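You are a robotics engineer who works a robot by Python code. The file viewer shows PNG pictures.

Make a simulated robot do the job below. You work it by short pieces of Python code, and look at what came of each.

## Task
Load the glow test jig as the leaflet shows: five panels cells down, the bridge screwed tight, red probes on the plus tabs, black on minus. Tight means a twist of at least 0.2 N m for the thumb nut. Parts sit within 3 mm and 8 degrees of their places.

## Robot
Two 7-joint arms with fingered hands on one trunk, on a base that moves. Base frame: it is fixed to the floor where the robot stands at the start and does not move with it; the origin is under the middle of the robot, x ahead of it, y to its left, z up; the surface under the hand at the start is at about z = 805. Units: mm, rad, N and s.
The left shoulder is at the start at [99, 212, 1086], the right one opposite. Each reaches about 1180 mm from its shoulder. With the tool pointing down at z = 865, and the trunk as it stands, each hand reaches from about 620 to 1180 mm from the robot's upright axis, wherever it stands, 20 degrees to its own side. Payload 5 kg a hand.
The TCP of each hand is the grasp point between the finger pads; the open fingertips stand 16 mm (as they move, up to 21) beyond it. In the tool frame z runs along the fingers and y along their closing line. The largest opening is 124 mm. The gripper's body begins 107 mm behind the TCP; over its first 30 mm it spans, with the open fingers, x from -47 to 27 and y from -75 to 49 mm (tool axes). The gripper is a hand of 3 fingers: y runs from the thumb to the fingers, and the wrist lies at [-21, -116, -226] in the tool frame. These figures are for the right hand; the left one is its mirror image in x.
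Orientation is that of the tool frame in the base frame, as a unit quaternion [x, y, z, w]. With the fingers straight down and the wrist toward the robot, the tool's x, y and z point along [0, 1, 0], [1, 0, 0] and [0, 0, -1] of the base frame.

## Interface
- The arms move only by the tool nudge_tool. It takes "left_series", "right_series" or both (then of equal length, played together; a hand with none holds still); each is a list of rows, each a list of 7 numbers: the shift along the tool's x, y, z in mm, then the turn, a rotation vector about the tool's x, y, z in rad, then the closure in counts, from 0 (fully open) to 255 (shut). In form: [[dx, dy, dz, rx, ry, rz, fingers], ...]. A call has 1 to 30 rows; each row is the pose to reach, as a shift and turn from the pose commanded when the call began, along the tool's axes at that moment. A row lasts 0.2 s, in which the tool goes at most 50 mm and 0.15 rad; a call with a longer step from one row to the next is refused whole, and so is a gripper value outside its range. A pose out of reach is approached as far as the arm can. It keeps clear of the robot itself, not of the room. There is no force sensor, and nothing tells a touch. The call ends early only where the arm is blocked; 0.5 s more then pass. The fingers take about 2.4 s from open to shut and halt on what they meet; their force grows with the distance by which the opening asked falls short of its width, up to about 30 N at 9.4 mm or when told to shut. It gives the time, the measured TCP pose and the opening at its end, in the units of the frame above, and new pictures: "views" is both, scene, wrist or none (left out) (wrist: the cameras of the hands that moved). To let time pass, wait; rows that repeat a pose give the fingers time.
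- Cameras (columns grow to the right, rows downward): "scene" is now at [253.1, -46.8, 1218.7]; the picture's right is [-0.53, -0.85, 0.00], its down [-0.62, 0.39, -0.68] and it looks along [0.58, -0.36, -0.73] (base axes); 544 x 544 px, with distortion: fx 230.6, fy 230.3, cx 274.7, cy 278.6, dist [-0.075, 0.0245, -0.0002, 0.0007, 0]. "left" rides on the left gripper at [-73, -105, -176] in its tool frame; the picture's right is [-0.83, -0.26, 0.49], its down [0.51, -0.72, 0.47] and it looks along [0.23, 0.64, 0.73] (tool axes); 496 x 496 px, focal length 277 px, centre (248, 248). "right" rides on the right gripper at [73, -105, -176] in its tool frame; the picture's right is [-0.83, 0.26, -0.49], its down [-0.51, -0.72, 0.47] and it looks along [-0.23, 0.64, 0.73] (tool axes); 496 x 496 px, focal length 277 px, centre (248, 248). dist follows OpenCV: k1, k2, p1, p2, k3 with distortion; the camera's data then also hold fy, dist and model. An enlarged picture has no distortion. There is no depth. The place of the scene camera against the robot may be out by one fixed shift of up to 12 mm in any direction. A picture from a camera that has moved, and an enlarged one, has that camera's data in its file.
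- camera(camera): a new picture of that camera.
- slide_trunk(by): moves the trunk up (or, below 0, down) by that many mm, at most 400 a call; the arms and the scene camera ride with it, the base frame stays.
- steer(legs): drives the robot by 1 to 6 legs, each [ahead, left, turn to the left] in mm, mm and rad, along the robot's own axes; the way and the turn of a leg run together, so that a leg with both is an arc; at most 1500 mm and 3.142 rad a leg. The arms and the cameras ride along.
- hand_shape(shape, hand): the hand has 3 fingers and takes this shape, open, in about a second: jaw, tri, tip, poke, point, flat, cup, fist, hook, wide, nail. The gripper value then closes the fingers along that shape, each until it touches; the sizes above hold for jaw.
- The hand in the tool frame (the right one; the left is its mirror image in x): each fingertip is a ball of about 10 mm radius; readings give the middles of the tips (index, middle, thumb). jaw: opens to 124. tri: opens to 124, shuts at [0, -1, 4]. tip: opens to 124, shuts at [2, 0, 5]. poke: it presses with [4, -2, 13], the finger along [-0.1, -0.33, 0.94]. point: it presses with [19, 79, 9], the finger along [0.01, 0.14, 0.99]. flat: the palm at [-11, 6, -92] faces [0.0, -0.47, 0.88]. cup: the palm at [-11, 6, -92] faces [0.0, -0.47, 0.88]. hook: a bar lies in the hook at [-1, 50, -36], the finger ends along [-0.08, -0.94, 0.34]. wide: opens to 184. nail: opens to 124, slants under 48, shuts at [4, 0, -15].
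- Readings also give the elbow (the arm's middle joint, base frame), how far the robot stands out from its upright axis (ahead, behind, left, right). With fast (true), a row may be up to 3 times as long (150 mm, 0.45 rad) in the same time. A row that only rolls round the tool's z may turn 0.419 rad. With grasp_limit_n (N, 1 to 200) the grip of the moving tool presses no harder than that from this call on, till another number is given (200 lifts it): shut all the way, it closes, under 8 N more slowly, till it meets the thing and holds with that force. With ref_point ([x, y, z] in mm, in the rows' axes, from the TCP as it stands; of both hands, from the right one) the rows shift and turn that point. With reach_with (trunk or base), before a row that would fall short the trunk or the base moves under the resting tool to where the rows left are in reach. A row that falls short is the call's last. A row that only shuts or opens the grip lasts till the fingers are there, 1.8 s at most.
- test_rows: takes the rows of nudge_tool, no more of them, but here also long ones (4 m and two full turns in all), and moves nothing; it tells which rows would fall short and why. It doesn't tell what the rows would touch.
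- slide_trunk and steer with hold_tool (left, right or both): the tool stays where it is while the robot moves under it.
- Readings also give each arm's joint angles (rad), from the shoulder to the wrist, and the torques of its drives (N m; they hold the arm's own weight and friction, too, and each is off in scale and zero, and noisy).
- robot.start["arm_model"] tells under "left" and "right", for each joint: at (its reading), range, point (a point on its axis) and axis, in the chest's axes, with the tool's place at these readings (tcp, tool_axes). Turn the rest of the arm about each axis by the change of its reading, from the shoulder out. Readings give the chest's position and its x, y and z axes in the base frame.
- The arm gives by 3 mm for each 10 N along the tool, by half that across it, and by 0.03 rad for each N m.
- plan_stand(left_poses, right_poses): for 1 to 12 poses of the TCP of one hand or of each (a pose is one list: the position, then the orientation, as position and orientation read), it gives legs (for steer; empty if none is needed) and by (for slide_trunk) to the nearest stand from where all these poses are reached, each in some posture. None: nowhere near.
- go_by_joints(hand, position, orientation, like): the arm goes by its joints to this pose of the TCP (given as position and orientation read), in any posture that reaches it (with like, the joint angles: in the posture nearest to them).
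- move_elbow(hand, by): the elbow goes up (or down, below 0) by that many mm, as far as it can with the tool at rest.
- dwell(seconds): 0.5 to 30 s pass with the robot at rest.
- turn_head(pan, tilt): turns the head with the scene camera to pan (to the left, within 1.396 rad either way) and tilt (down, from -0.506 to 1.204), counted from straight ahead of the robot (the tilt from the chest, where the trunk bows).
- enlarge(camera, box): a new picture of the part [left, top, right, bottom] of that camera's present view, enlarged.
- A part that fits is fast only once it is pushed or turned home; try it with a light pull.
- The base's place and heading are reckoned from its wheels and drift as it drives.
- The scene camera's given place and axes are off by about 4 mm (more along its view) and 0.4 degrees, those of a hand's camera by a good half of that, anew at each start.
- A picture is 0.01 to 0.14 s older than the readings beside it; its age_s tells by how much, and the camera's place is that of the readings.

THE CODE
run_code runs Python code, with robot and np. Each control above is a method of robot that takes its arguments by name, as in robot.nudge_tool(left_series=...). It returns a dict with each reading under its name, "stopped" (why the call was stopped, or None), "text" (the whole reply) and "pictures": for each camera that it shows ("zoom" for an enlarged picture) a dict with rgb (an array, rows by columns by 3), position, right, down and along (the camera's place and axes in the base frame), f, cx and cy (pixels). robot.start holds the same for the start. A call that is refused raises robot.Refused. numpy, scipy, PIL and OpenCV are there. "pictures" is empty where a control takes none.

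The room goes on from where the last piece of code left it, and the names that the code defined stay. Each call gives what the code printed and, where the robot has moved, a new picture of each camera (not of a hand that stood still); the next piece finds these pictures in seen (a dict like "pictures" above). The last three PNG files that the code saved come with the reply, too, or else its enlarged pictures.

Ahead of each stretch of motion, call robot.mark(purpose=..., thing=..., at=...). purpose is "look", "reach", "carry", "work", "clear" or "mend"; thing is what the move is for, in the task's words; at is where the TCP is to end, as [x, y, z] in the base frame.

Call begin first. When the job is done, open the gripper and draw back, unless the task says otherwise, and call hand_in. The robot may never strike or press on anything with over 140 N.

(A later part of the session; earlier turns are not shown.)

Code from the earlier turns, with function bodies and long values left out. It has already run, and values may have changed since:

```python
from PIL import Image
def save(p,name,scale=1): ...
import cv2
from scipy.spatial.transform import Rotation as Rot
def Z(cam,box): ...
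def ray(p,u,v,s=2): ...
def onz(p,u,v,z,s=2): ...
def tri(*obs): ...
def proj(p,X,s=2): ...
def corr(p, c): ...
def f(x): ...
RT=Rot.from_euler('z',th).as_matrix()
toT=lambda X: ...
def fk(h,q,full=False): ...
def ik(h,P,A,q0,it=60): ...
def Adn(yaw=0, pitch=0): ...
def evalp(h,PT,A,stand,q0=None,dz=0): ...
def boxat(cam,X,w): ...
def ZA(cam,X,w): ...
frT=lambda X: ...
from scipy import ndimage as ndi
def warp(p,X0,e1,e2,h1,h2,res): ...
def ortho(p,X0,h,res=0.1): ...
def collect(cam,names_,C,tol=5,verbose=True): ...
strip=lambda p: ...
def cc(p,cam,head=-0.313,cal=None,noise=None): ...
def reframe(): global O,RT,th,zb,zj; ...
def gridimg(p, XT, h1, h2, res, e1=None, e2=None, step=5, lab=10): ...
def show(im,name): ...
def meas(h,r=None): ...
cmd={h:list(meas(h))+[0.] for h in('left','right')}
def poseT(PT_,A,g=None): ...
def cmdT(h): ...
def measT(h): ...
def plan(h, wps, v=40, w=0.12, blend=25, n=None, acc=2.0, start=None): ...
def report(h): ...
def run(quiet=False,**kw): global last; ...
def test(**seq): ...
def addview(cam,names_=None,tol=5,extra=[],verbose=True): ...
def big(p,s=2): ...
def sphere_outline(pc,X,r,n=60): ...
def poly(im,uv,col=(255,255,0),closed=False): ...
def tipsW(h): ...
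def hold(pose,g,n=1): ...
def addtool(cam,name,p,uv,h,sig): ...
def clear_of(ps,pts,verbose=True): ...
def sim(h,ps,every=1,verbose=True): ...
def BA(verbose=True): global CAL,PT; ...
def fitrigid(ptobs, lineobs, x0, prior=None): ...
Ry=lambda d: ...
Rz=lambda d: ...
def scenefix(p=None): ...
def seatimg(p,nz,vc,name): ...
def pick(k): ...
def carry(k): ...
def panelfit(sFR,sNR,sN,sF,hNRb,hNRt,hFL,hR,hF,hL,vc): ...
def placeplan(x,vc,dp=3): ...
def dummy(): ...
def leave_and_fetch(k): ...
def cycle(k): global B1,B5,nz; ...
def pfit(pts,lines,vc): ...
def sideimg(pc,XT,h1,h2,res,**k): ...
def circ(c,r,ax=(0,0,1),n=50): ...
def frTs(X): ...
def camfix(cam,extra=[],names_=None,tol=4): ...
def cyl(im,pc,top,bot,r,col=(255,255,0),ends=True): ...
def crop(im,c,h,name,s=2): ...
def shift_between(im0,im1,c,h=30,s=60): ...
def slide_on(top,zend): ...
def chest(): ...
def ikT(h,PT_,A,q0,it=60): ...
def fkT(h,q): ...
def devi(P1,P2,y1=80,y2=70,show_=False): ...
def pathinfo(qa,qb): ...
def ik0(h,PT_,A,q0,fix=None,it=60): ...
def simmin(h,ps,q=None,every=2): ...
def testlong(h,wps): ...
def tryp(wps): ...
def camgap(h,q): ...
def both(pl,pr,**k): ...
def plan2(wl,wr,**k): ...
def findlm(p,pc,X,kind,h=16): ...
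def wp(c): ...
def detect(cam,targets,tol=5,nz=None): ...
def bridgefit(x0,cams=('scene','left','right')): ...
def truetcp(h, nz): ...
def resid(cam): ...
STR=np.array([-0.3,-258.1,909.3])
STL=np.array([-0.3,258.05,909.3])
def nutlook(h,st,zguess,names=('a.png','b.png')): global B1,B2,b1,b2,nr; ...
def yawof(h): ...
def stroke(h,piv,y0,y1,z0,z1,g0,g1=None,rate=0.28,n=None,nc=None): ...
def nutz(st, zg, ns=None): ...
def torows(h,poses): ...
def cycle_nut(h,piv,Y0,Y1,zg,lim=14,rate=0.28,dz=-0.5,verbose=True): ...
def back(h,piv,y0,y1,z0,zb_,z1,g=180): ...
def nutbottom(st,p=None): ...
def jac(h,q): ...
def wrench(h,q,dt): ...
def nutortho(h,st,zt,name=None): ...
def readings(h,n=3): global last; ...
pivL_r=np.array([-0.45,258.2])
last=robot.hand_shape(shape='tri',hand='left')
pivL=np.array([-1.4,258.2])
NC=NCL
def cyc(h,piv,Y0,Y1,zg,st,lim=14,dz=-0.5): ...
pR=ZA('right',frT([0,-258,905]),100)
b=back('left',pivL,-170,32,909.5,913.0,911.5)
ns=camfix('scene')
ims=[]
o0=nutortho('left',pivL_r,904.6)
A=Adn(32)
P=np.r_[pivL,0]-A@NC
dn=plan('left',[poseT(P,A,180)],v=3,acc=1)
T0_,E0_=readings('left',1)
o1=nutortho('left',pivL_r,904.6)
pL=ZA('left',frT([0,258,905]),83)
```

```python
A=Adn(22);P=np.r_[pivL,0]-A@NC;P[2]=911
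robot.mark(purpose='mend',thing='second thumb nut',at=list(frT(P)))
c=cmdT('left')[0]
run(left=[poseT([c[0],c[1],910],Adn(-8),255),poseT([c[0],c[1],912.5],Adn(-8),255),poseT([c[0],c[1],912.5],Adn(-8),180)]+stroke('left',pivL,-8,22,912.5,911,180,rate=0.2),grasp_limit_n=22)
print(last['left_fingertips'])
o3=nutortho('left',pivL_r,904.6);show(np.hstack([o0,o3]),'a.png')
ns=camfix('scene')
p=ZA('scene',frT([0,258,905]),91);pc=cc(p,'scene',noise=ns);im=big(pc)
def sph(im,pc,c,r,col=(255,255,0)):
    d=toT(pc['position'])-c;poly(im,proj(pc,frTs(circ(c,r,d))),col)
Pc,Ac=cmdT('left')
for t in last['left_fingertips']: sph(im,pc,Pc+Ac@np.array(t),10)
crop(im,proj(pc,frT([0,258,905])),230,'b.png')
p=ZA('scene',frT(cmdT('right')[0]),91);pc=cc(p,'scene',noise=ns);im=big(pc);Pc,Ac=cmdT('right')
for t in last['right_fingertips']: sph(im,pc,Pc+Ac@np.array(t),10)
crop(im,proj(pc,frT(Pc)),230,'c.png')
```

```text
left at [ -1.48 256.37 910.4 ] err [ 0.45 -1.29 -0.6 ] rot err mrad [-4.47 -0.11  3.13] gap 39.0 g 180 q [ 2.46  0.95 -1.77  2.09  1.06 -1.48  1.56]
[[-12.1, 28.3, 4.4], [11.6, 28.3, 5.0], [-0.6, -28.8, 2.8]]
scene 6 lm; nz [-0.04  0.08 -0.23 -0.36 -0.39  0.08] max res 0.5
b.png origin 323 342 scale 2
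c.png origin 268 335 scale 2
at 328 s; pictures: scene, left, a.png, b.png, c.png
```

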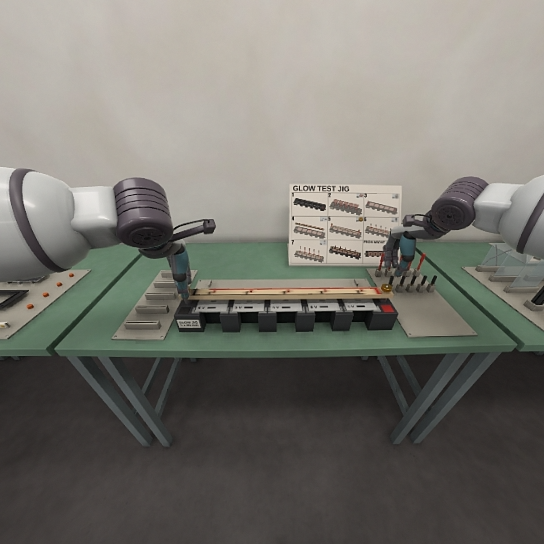

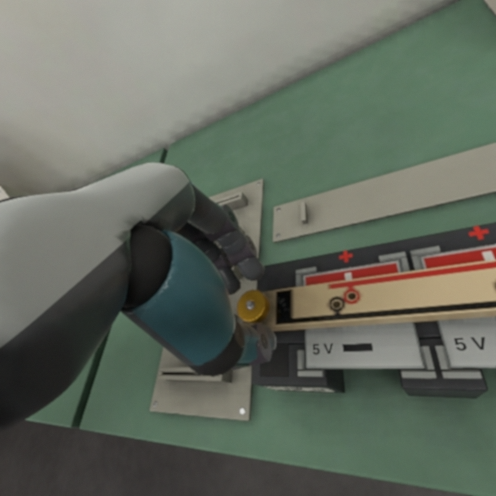

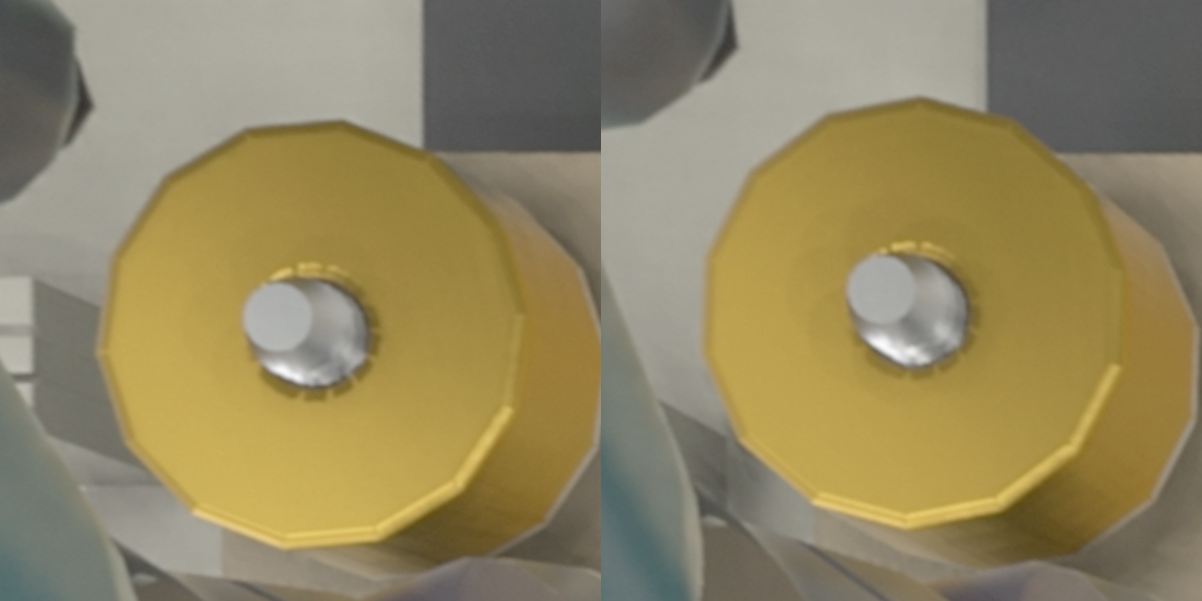

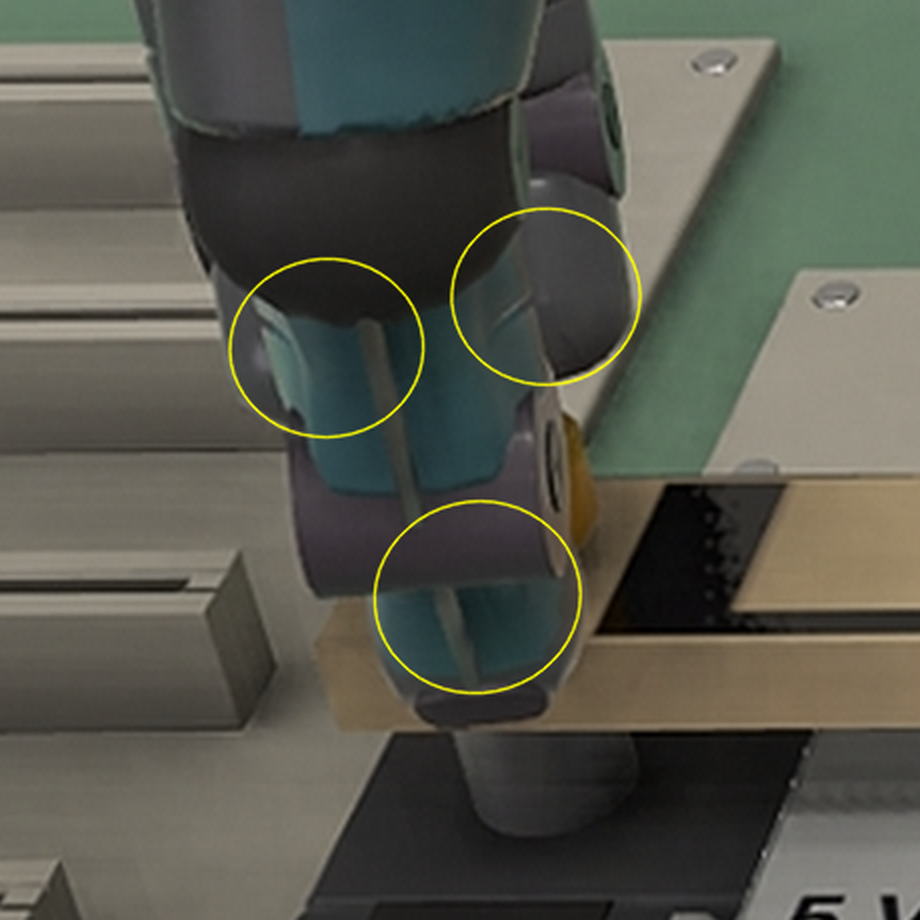

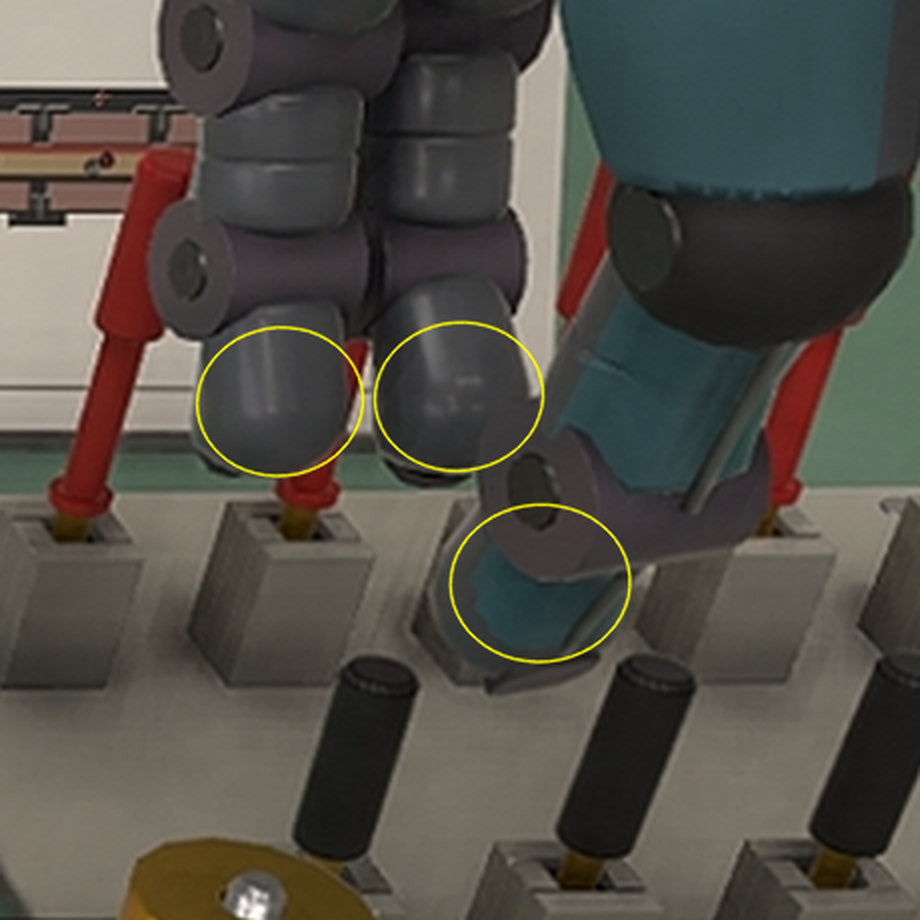

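```python
A=Adn(22);P=np.r_[pivL,0]-A@NC+[0.4,0,0];P[2]=904.6;pivL2=pivL+[0.4,0]
robot.mark(purpose='work',thing='second thumb nut',at=list(frT(P)))
dn=plan('left',[poseT(P,A,180)],v=3,acc=1)
run(left=dn,grasp_limit_n=22);Tb,Eb=readings('left',1);print(Tb)
run(left=hold(dn[-1],255,2),grasp_limit_n=22)
print(last['left_fingertips']);T0_,E0_=readings('left',1);print(T0_,E0_)
o1=nutortho('left',pivL_r,904.6);show(np.hstack([o3,o1]),'a.png')
p=ZA('scene',frT([0,258,905]),91);pc=cc(p,'scene',noise=ns);im=big(pc);crop(im,proj(pc,frT([0,258,905])),230,'b.png')
```

```text
left at [ -0.45 255.75 904.9 ] err [ 1.09 -1.91  0.3 ] rot err mrad [-1.81  0.85  1.77] gap 39.0 g 180 q [ 2.45  0.95 -1.77  2.09  1.05 -1.48  1.57]
[[32.81 -1.11 19.4  -6.56 -1.37  0.25 -0.3 ]]
left at [ -2.7  253.25 909.  ] err [-1.16 -4.41  4.4 ] rot err mrad [-8.84 -4.69 -3.88] gap 11.1 g 255 q [ 2.45  0.95 -1.77  2.09  1.05 -1.47  1.57]
[[-12.4, 9.7, 4.7], [11.6, 22.3, 5.0], [-1.1, -17.8, 4.0]]
[[29.62  1.95 12.87 -7.68 -1.64 -1.9  -0.35]] [[-8.84 -4.69 -3.88]]
b.png origin 318 343 scale 2
at 331 s; pictures: scene, left, a.png, b.png
```

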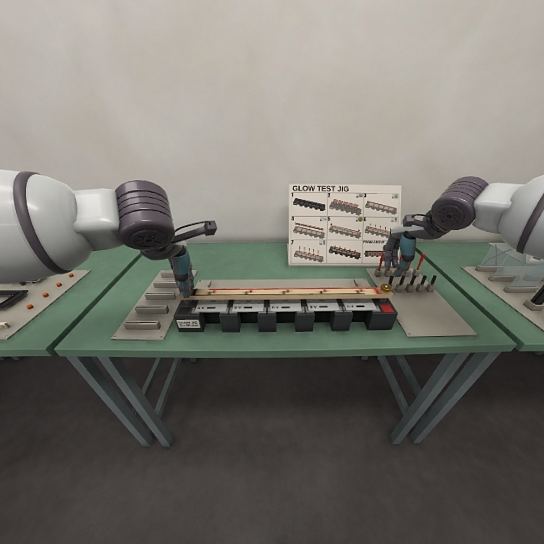

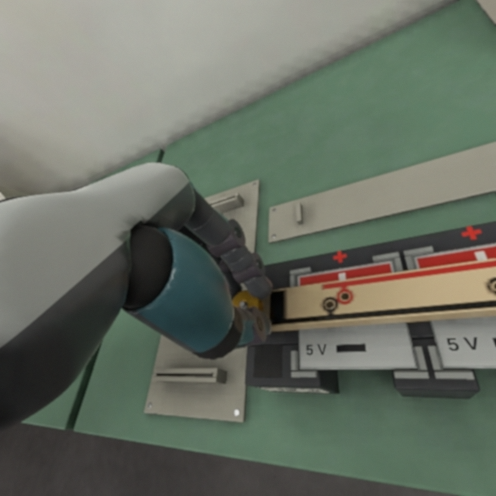

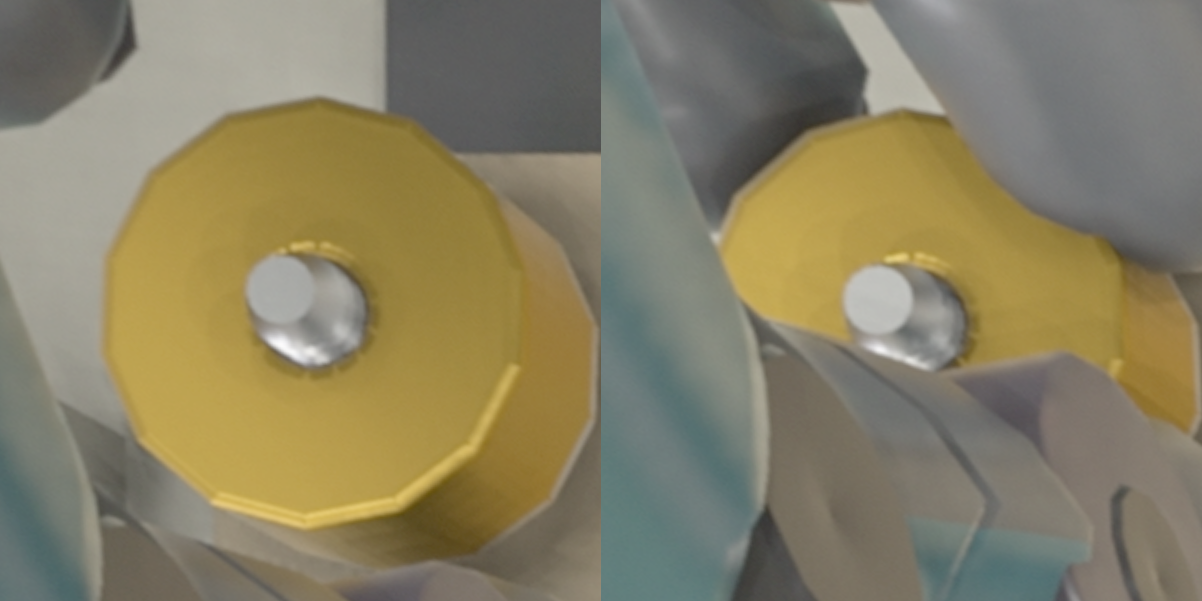

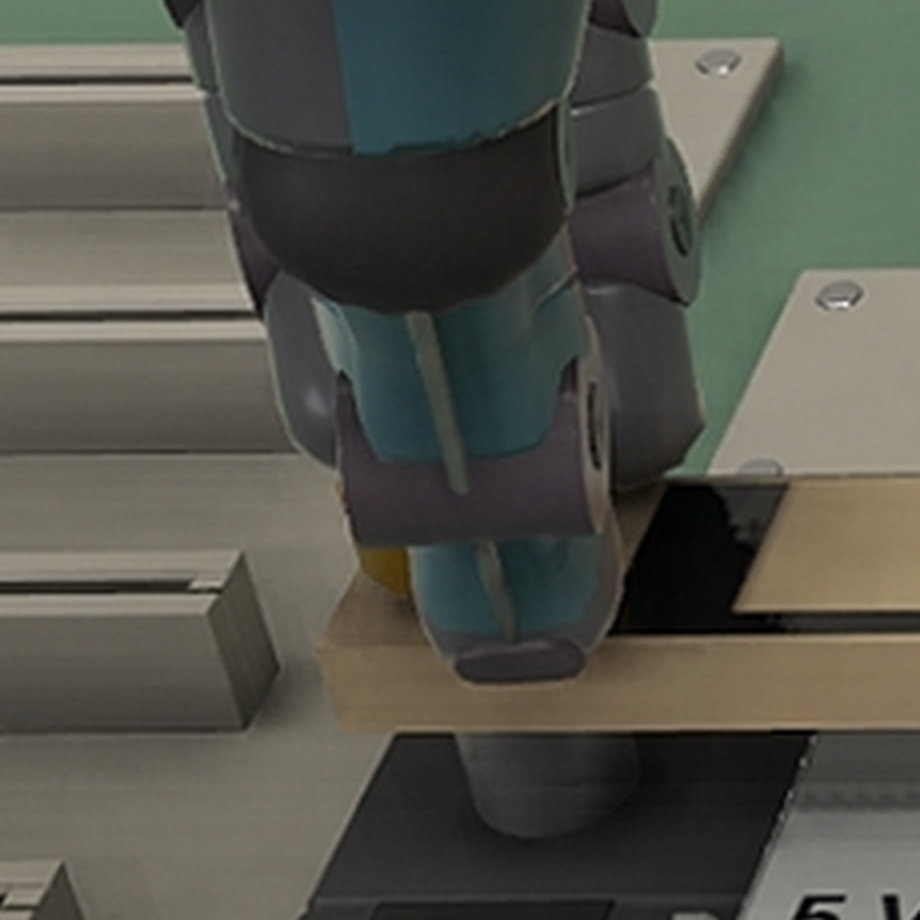

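```python
robot.mark(purpose='mend',thing='second thumb nut',at=list(frT([pivL2[0],pivL2[1],909.3])))
c=cmdT('left')[0]
pre=[poseT([c[0],c[1],908],Adn(22),255),poseT([c[0],c[1],910],Adn(22),255),poseT([c[0],c[1],910],Adn(22),180)]
pivL3=np.array([-1.0,258.8])
b=stroke('left',pivL3,22,80,912,912,180,rate=0.25);b[-1][0][2]=909.3;b[-2][0][2]=911
run(left=pre+b,grasp_limit_n=15)
print('bottom',nutbottom(STL),nutbottom(STR))
robot.mark(purpose='work',thing='second thumb nut',at=list(frT([pivL2[0],pivL2[1],909.3])))
run(left=hold(b[-1],255,2),grasp_limit_n=15);print(last['left_fingertips'],last['left_joint torques'])
pA=ZA('left',frT([0,258,905]),83);save(pA,'a.png',2);boxL=boxat('left',frT([0,258,905]),83)
p=ZA('scene',frT([0,258,905]),91);pc=cc(p,'scene',noise=ns);im=big(pc);crop(im,proj(pc,frT([0,258,905])),230,'b.png')
```

```text
left at [ -2.47 256.16 910.  ] err [-1.64 -1.9   0.7 ] rot err mrad [-3.73 -4.26  3.67] gap 37.1 g 180 q [ 2.56  0.68 -1.93  1.87  1.42 -1.89  2.49]
bottom 895.4 895.15
left at [ -1.45 256.59 908.9 ] err [-0.62 -1.47 -0.4 ] rot err mrad [-1.86 -2.13 -0.21] gap 14.9 g 255 q [ 2.56  0.68 -1.94  1.87  1.42 -1.89  2.49]
[[-12.9, 15.3, 4.5], [11.8, 16.9, 4.6], [0.5, -19.0, 2.6]] [38.81, -3.61, 16.29, -8.53, -0.96, -1.11, -0.26]
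b.png origin 322 341 scale 2
at 336 s; pictures: scene, left, a.png, b.png
```

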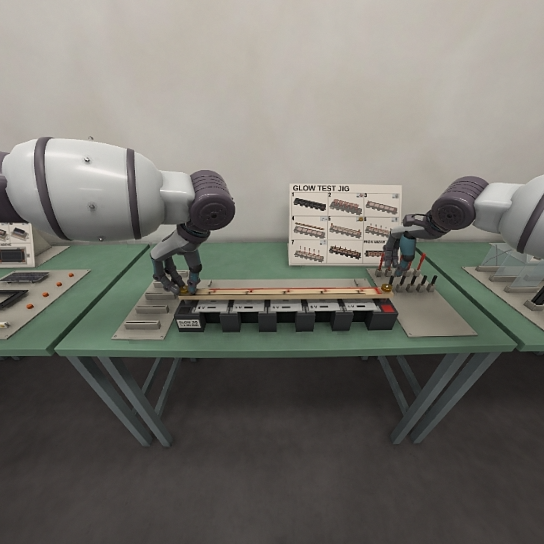

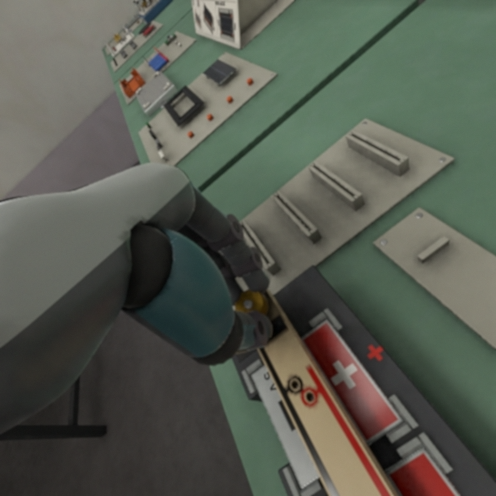

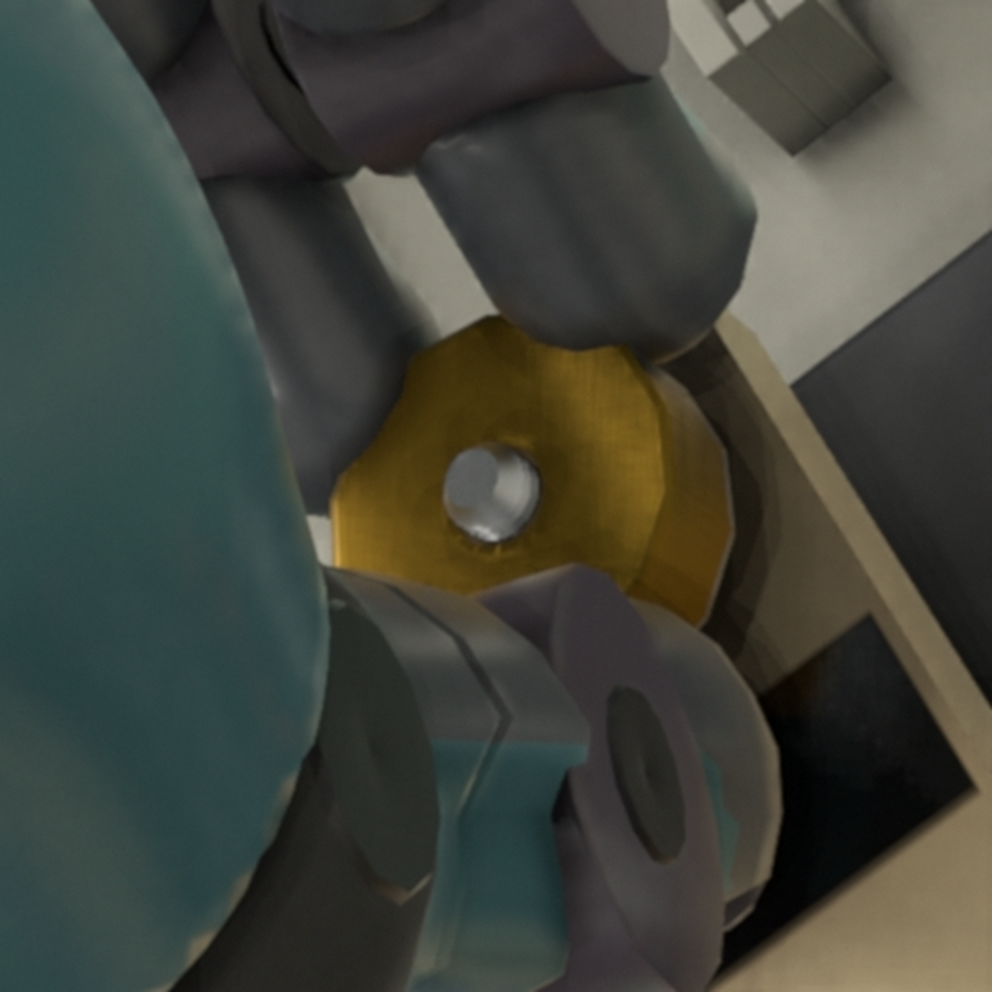

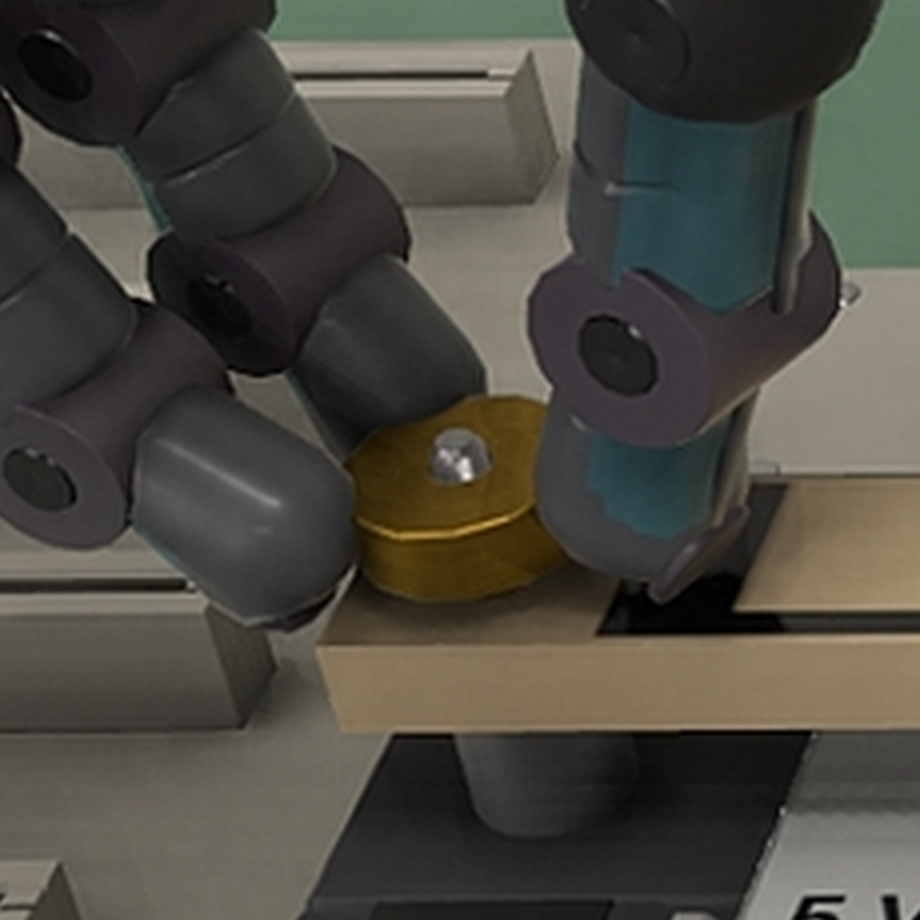

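```python
run(left=stroke('left',pivL3,80,0,909.3,909.1,255,rate=0.2),grasp_limit_n=15);print(last['left_fingertips'],last['left_joint torques'])
pB=Z('left',boxL);show(np.hstack([pA['rgb'],pB['rgb']]),'a.png');save(pB,'b.png',2)
```

```text
left at [ -2.29 257.58 908.8 ] err [-0.59 -0.92 -0.3 ] rot err mrad [3.98 2.05 4.14] gap 14.3 g 255 q [ 2.62  1.01 -1.97  2.09  1.14 -1.14  1.21]
[[-12.6, 15.7, 5.7], [12.3, 11.9, 4.5], [-2.7, -19.3, 3.1]] [30.84, -7.96, 18.84, -8.15, -1.49, 1.46, 0.03]
at 339 s; pictures: scene, left, a.png, b.png
```

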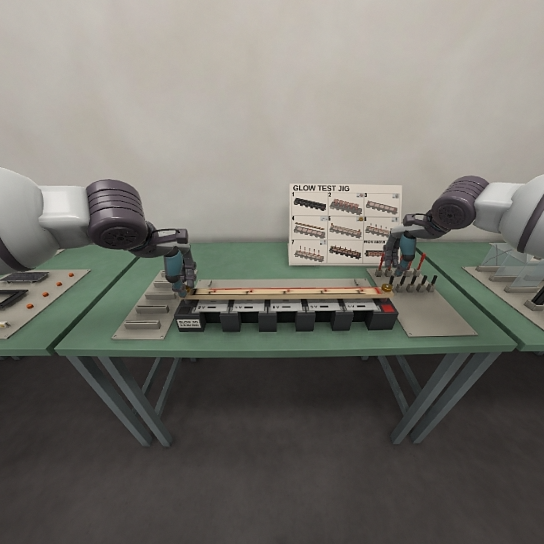

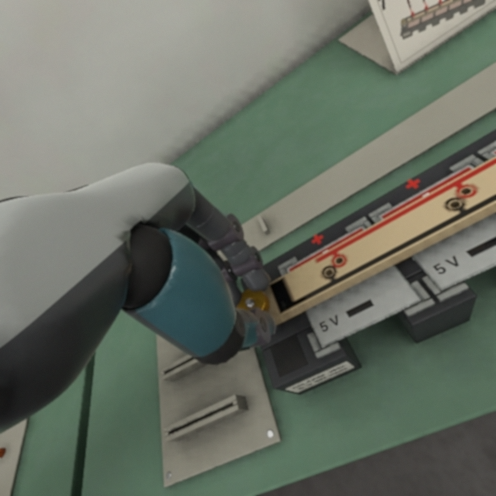

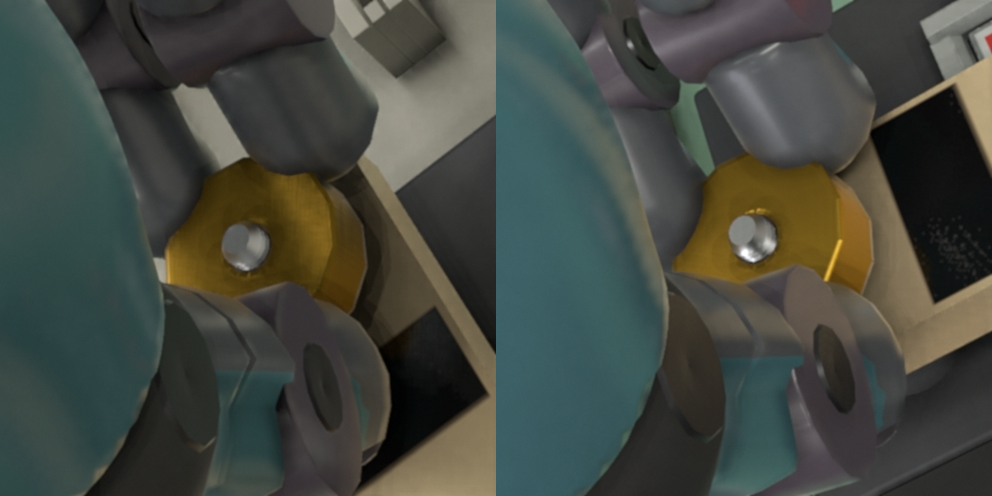

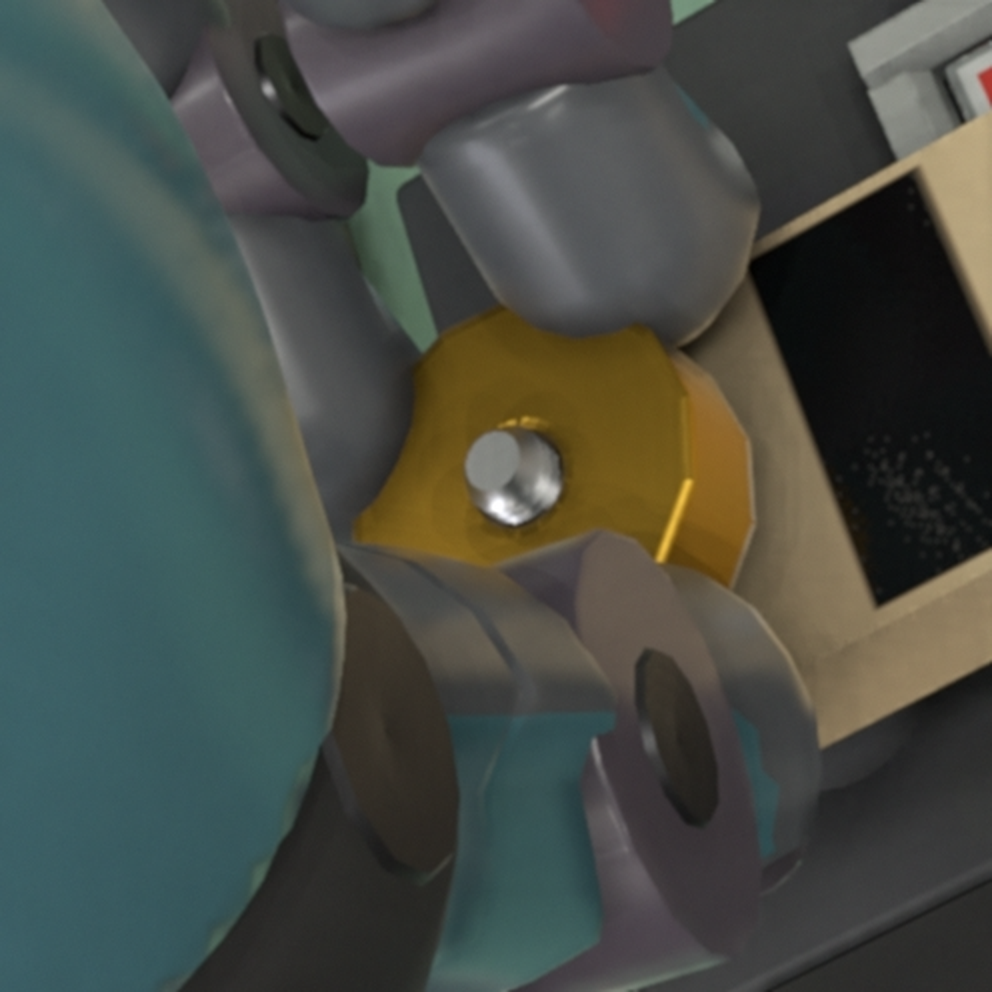

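```python
def patches(h,pts,w=83):
    N=496;out=[]
    for (x,y,z) in pts:
        l=int(np.clip(x-w/2,0,N-w));t=int(np.clip(y-w/2,0,N-w));p=Z(h,[l,t,l+w,t+w]);out.append((p,(x-l)*N/w,(y-t)*N/w,z))
    return out
def cammove(h,P0s,P1s,hw=90):
    # small motion of the hand between two sets of enlarged pictures: shift of the TCP and turn, bench axes
    rows=[];rhs=[];tcp=cmd[h][0]
    for (p0,x,y,z),(p1,_,_,_) in zip(P0s,P1s):
        g0=ndi.gaussian_filter(p0['rgb'].astype(np.float32).mean(2),1.5);g1=ndi.gaussian_filter(p1['rgb'].astype(np.float32).mean(2),1.5)
        x=int(np.clip(x,hw+45,495-hw-45));y=int(np.clip(y,hw+45,495-hw-45))
        r=cv2.matchTemplate(g1[y-hw-45:y+hw+45,x-hw-45:x+hw+45],g0[y-hw:y+hw,x-hw:x+hw],cv2.TM_CCOEFF_NORMED)
        j,i=np.unravel_index(r.argmax(),r.shape)
        if min(i,j)<1 or max(i,j)>89 or r.max()<0.85: continue
        dx=i-45+0.5*(r[j,i-1]-r[j,i+1])/(r[j,i-1]-2*r[j,i]+r[j,i+1]);dy=j-45+0.5*(r[j-1,i]-r[j+1,i])/(r[j-1,i]-2*r[j,i]+r[j+1,i])
        pc=cc(p0,h);X=onz(pc,x,y,z,1);J=np.zeros((2,6))
        for k in range(6):
            d=np.zeros(6);d[k]=0.1 if k<3 else 1e-4
            X2=tcp+Rot.from_rotvec(-RT@d[3:]).apply(X-RT@d[:3]-tcp);J[:,k]=(proj(pc,X2,1)-proj(pc,X,1))/d[k]
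        rows.append(J);rhs+=[dx,dy]
    M=np.vstack(rows);s=np.linalg.lstsq(M,np.array(rhs),rcond=None)[0];sd=0.3*np.sqrt(np.diag(np.linalg.inv(M.T@M)))
    print(len(rows),'patches; shift',s[:3].round(2),'turn mrad',(s[3:]*1e3).round(2),'sd',(sd[3:]*1e3).round(2),'res px',np.abs(M@s-rhs).max().round(2));return s
ptsL=[(335,267,891.4),(461,198,891.4),(410,40,830),(262,225,812),(270,435,804),(215,405,815),(330,325,862),(445,265,862),(412,185,859),(425,295,859)]
Pa=patches('left',ptsL)
robot.mark(purpose='work',thing='second thumb nut',at=list(cmd['left'][0]))
run(left=hold(cmd['left'],180,1),grasp_limit_n=15);print(last['left_fingertips'],last['left_joint torques'])
Pb=patches('left',ptsL);cammove('left',Pa,Pb)
o4=nutortho('left',pivL_r,904.6);show(np.hstack([o3,o4]),'a.png');print(nutbottom(STL),nutbottom(STR))
```

```text
left at [ -2.47 258.15 909.6 ] err [-0.77 -0.35  0.5 ] rot err mrad [ 2.8   0.43 -0.27] gap 36.9 g 180 q [ 2.62  1.01 -1.97  2.09  1.14 -1.14  1.2 ]
[[-12.7, 27.6, 4.0], [11.9, 29.4, 4.1], [-0.2, -30.0, 3.3]] [31.23, -7.4, 17.04, -7.36, -1.22, 0.61, -0.16]
10 patches; shift [ 0.34 -0.99  0.13] turn mrad [-1.97  1.07 -3.54] sd [0.23 0.25 0.12] res px 0.93
895.35 895.15
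at 340 s; pictures: scene, left, a.png
```

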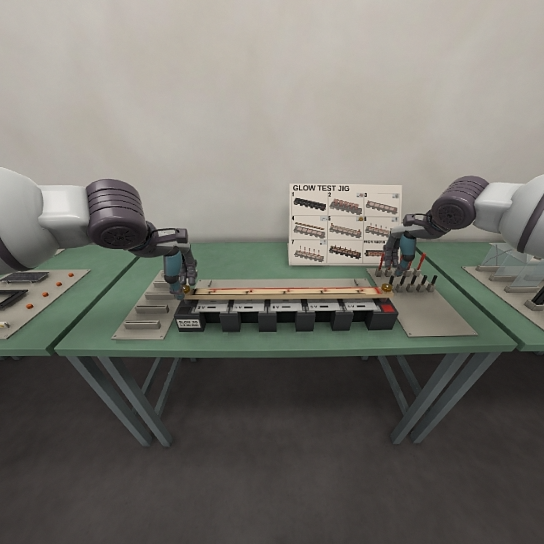

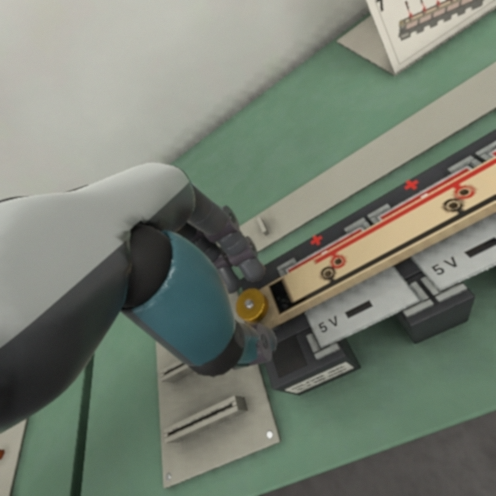

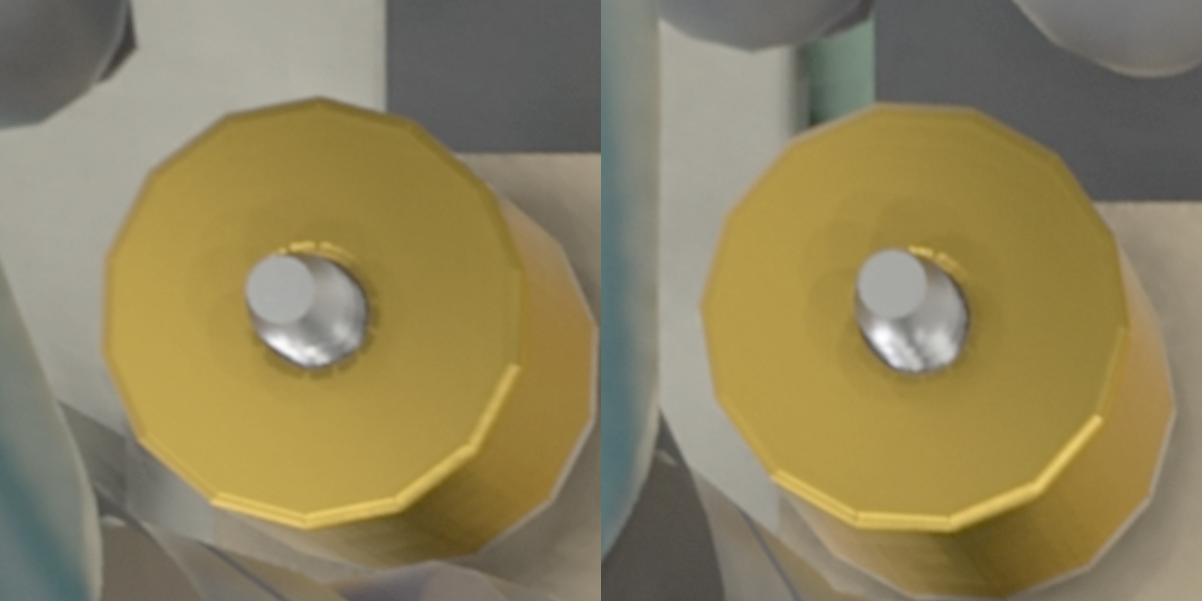

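```python
robot.mark(purpose='reach',thing='second thumb nut',at=list(frT([pivL3[0],pivL3[1],909])))
last=robot.hand_shape(shape='tip',hand='left');cmd['left'][2]=0;print(last['left_fingertips'],last['left_finger_gap'])
ps=plan('left',[poseT([-1.2,258.2,909.5],Adn(18),175)],w=0.1)
run(left=ps,grasp_limit_n=25);print(last['left_fingertips'])
p=ZA('left',frT([0,258,905]),130);save(p,'a.png',2)
p=ZA('scene',frT([0,258,915]),91);save(p,'b.png',2)
```

```text
[[-0.6, 68.7, 3.8], [13.5, -2.9, -51.6], [0.3, -71.2, 3.0]] 115.7
left at [ -1.43 255.86 909.9 ] err [-0.23 -2.34  0.4 ] rot err mrad [-2.69 -0.87 -7.64] gap 41.2 g 175 q [ 2.61  0.95 -1.96  2.1   1.09 -1.34  1.54]
[[-1.2, 27.1, 4.5], [12.7, -4.6, -57.8], [0.4, -30.2, 3.8]]
at 343 s; pictures: scene, left, a.png, b.png
```

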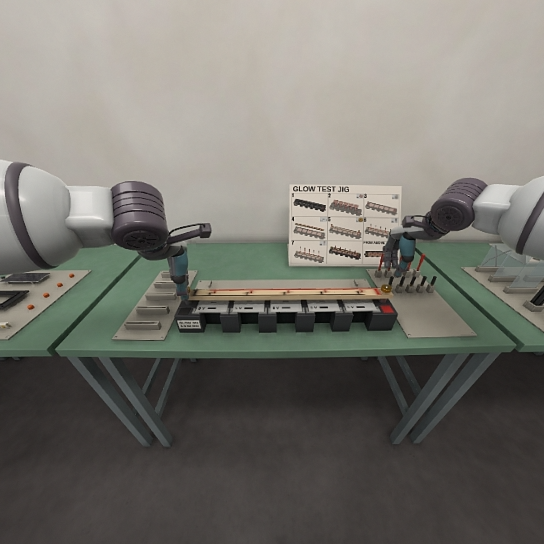

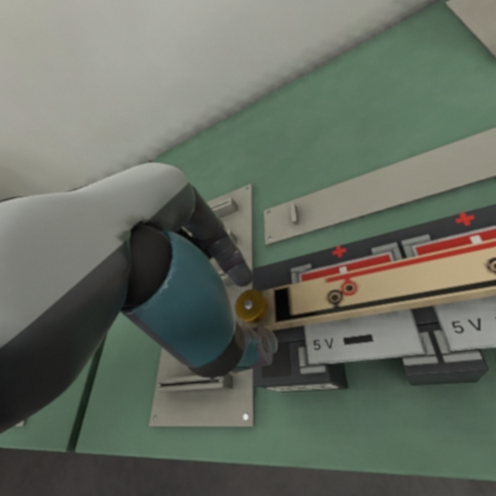

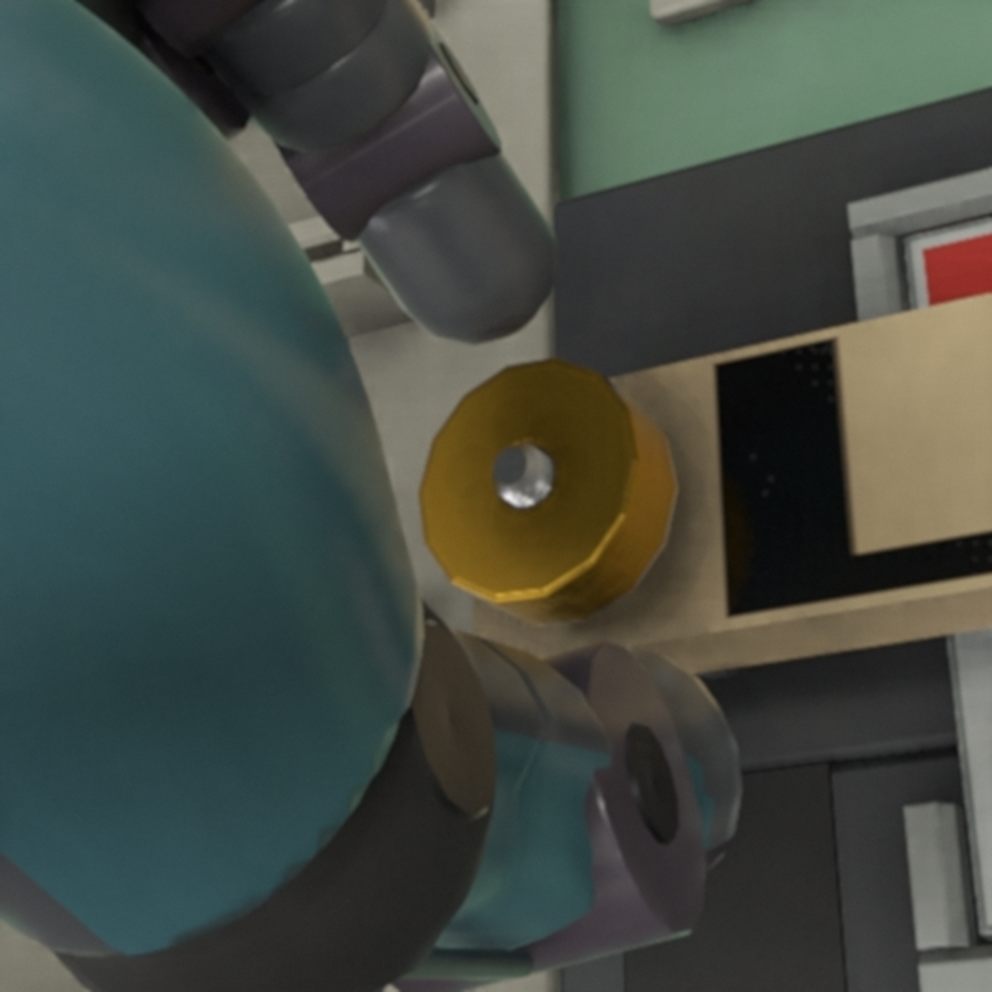

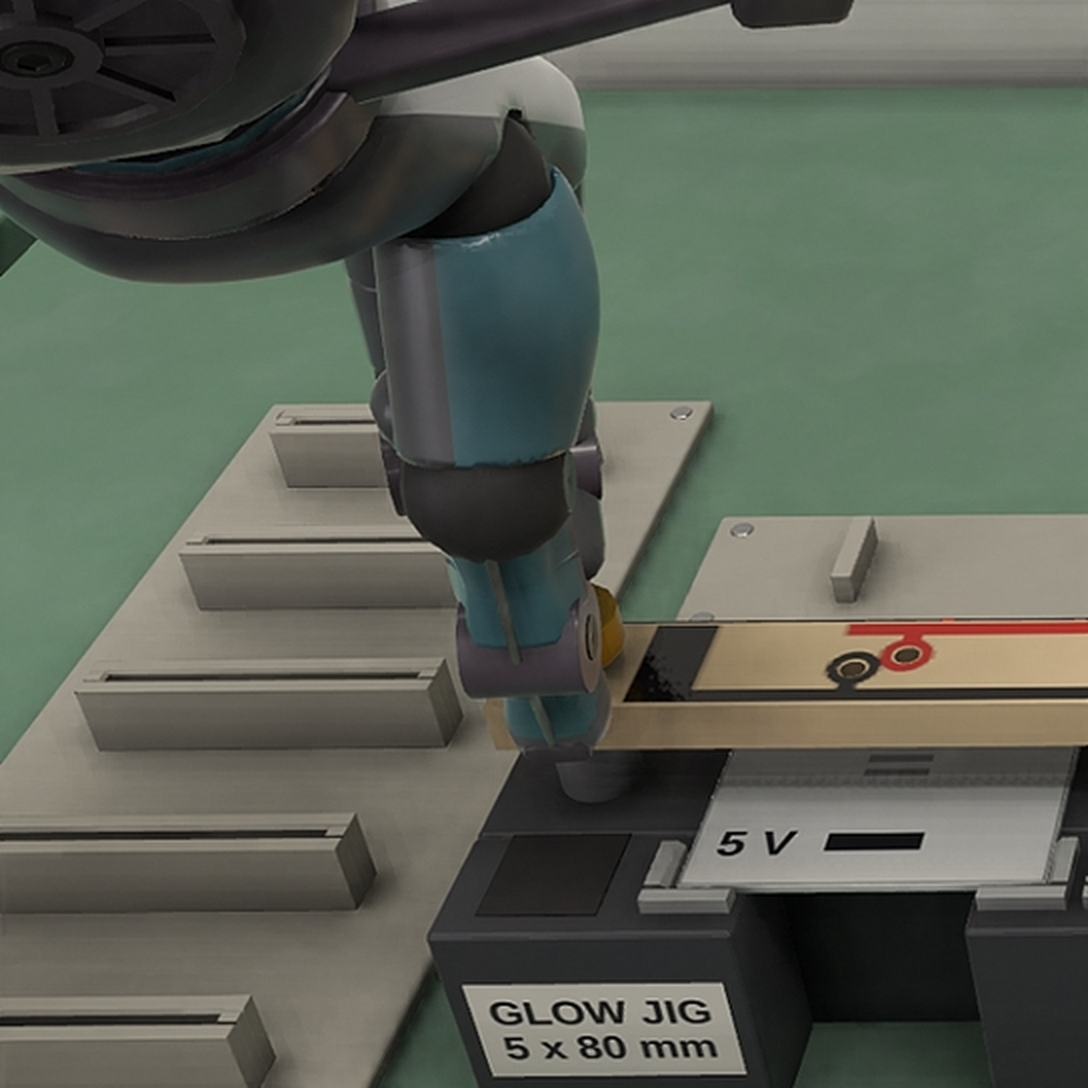

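```python
def intool(h,p,u,v,dz):
    # point seen at (u,v) that lies dz beyond the TCP, tool axes; p must be a picture taken at the present readings
    pc=cc(p,h);P,A=meas(h);o,d=ray(pc,u,v);o=A.T@(o-P);d=A.T@d;return o+d*(dz-o[2])/d[2]
pnow=Z('left',boxL);p130=ZA('left',frT([0,258,905]),130)
print('ref tri grip',intool('left',pnow,497,494,909.3-904.7),intool('left',pnow,519,477,909.1-904.7),'now',intool('left',p130,527,479,909.5-904.7))
print('tips',[intool('left',p130,u,v,dz) for u,v,dz in((478,268,4.5),)])
```

```text
ref tri grip [0.78 1.37 4.6 ] [-1.13  1.57  4.4 ] now [0.58 0.94 4.8 ]
tips [array([-1.4 , 26.89,  4.5 ])]
at 343 s; pictures: 1740_zoom.png, 1742_zoom.png
```

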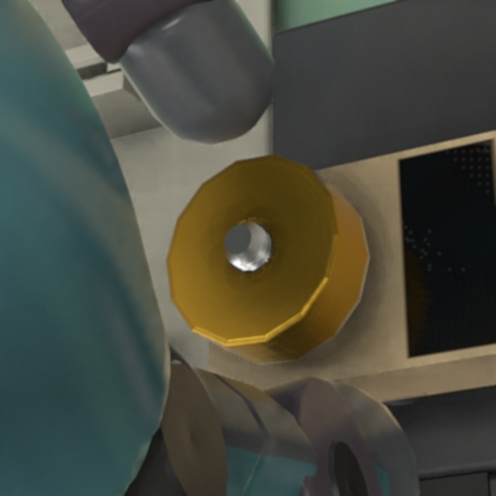

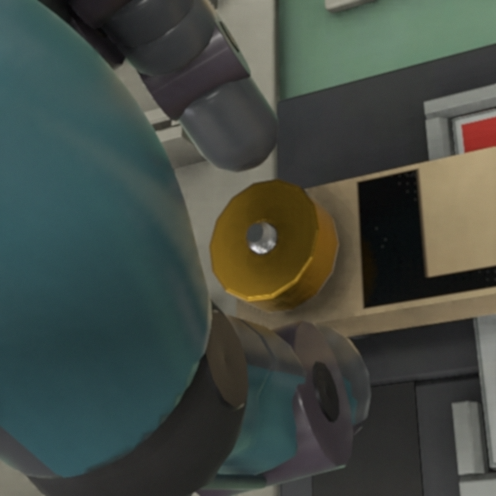

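```python
NCt=np.array([-0.6,-0.8,0]);A=Adn(18);P=np.array([0.0,259.9,905.4]);pivT=(P+A@NCt)[:2]
robot.mark(purpose='work',thing='second thumb nut',at=list(frT(P)))
dn=plan('left',[poseT(P,A,175)],v=3,acc=1)
run(left=dn+hold(dn[-1],255,2),grasp_limit_n=24);print(last['left_fingertips'],last['left_joint torques'])
o5=nutortho('left',pivL_r,904.6);ims=[o4,o5]
ft=np.array(last['left_fingertips'])
if last['left_finger_gap']>17 and abs(ft[0,0]-ft[2,0])<5:
    run(left=stroke('left',pivT,18,-7,905.4,905.4,255,rate=0.08,nc=NCt),grasp_limit_n=24);print(last['left_fingertips'],last['left_joint torques'])
    o6=nutortho('left',pivL_r,904.6);ims.append(o6)
show(np.hstack(ims),'a.png')
p=ZA('scene',frT([0,258,915]),91);save(p,'b.png',2)
```

```text
left at [  0.72 257.7  906.2 ] err [ 0.72 -2.2   0.8 ] rot err mrad [-2.69 -0.87  5.09] gap 16.8 g 255 q [ 2.6   0.94 -1.96  2.09  1.09 -1.34  1.55]
[[-6.0, 12.8, 3.7], [12.7, -4.7, -64.9], [2.3, -17.7, 1.6]] [29.07, -5.71, 13.7, -7.83, -0.82, -0.53, -0.32]
at 346 s; pictures: scene, left, a.png, b.png
```

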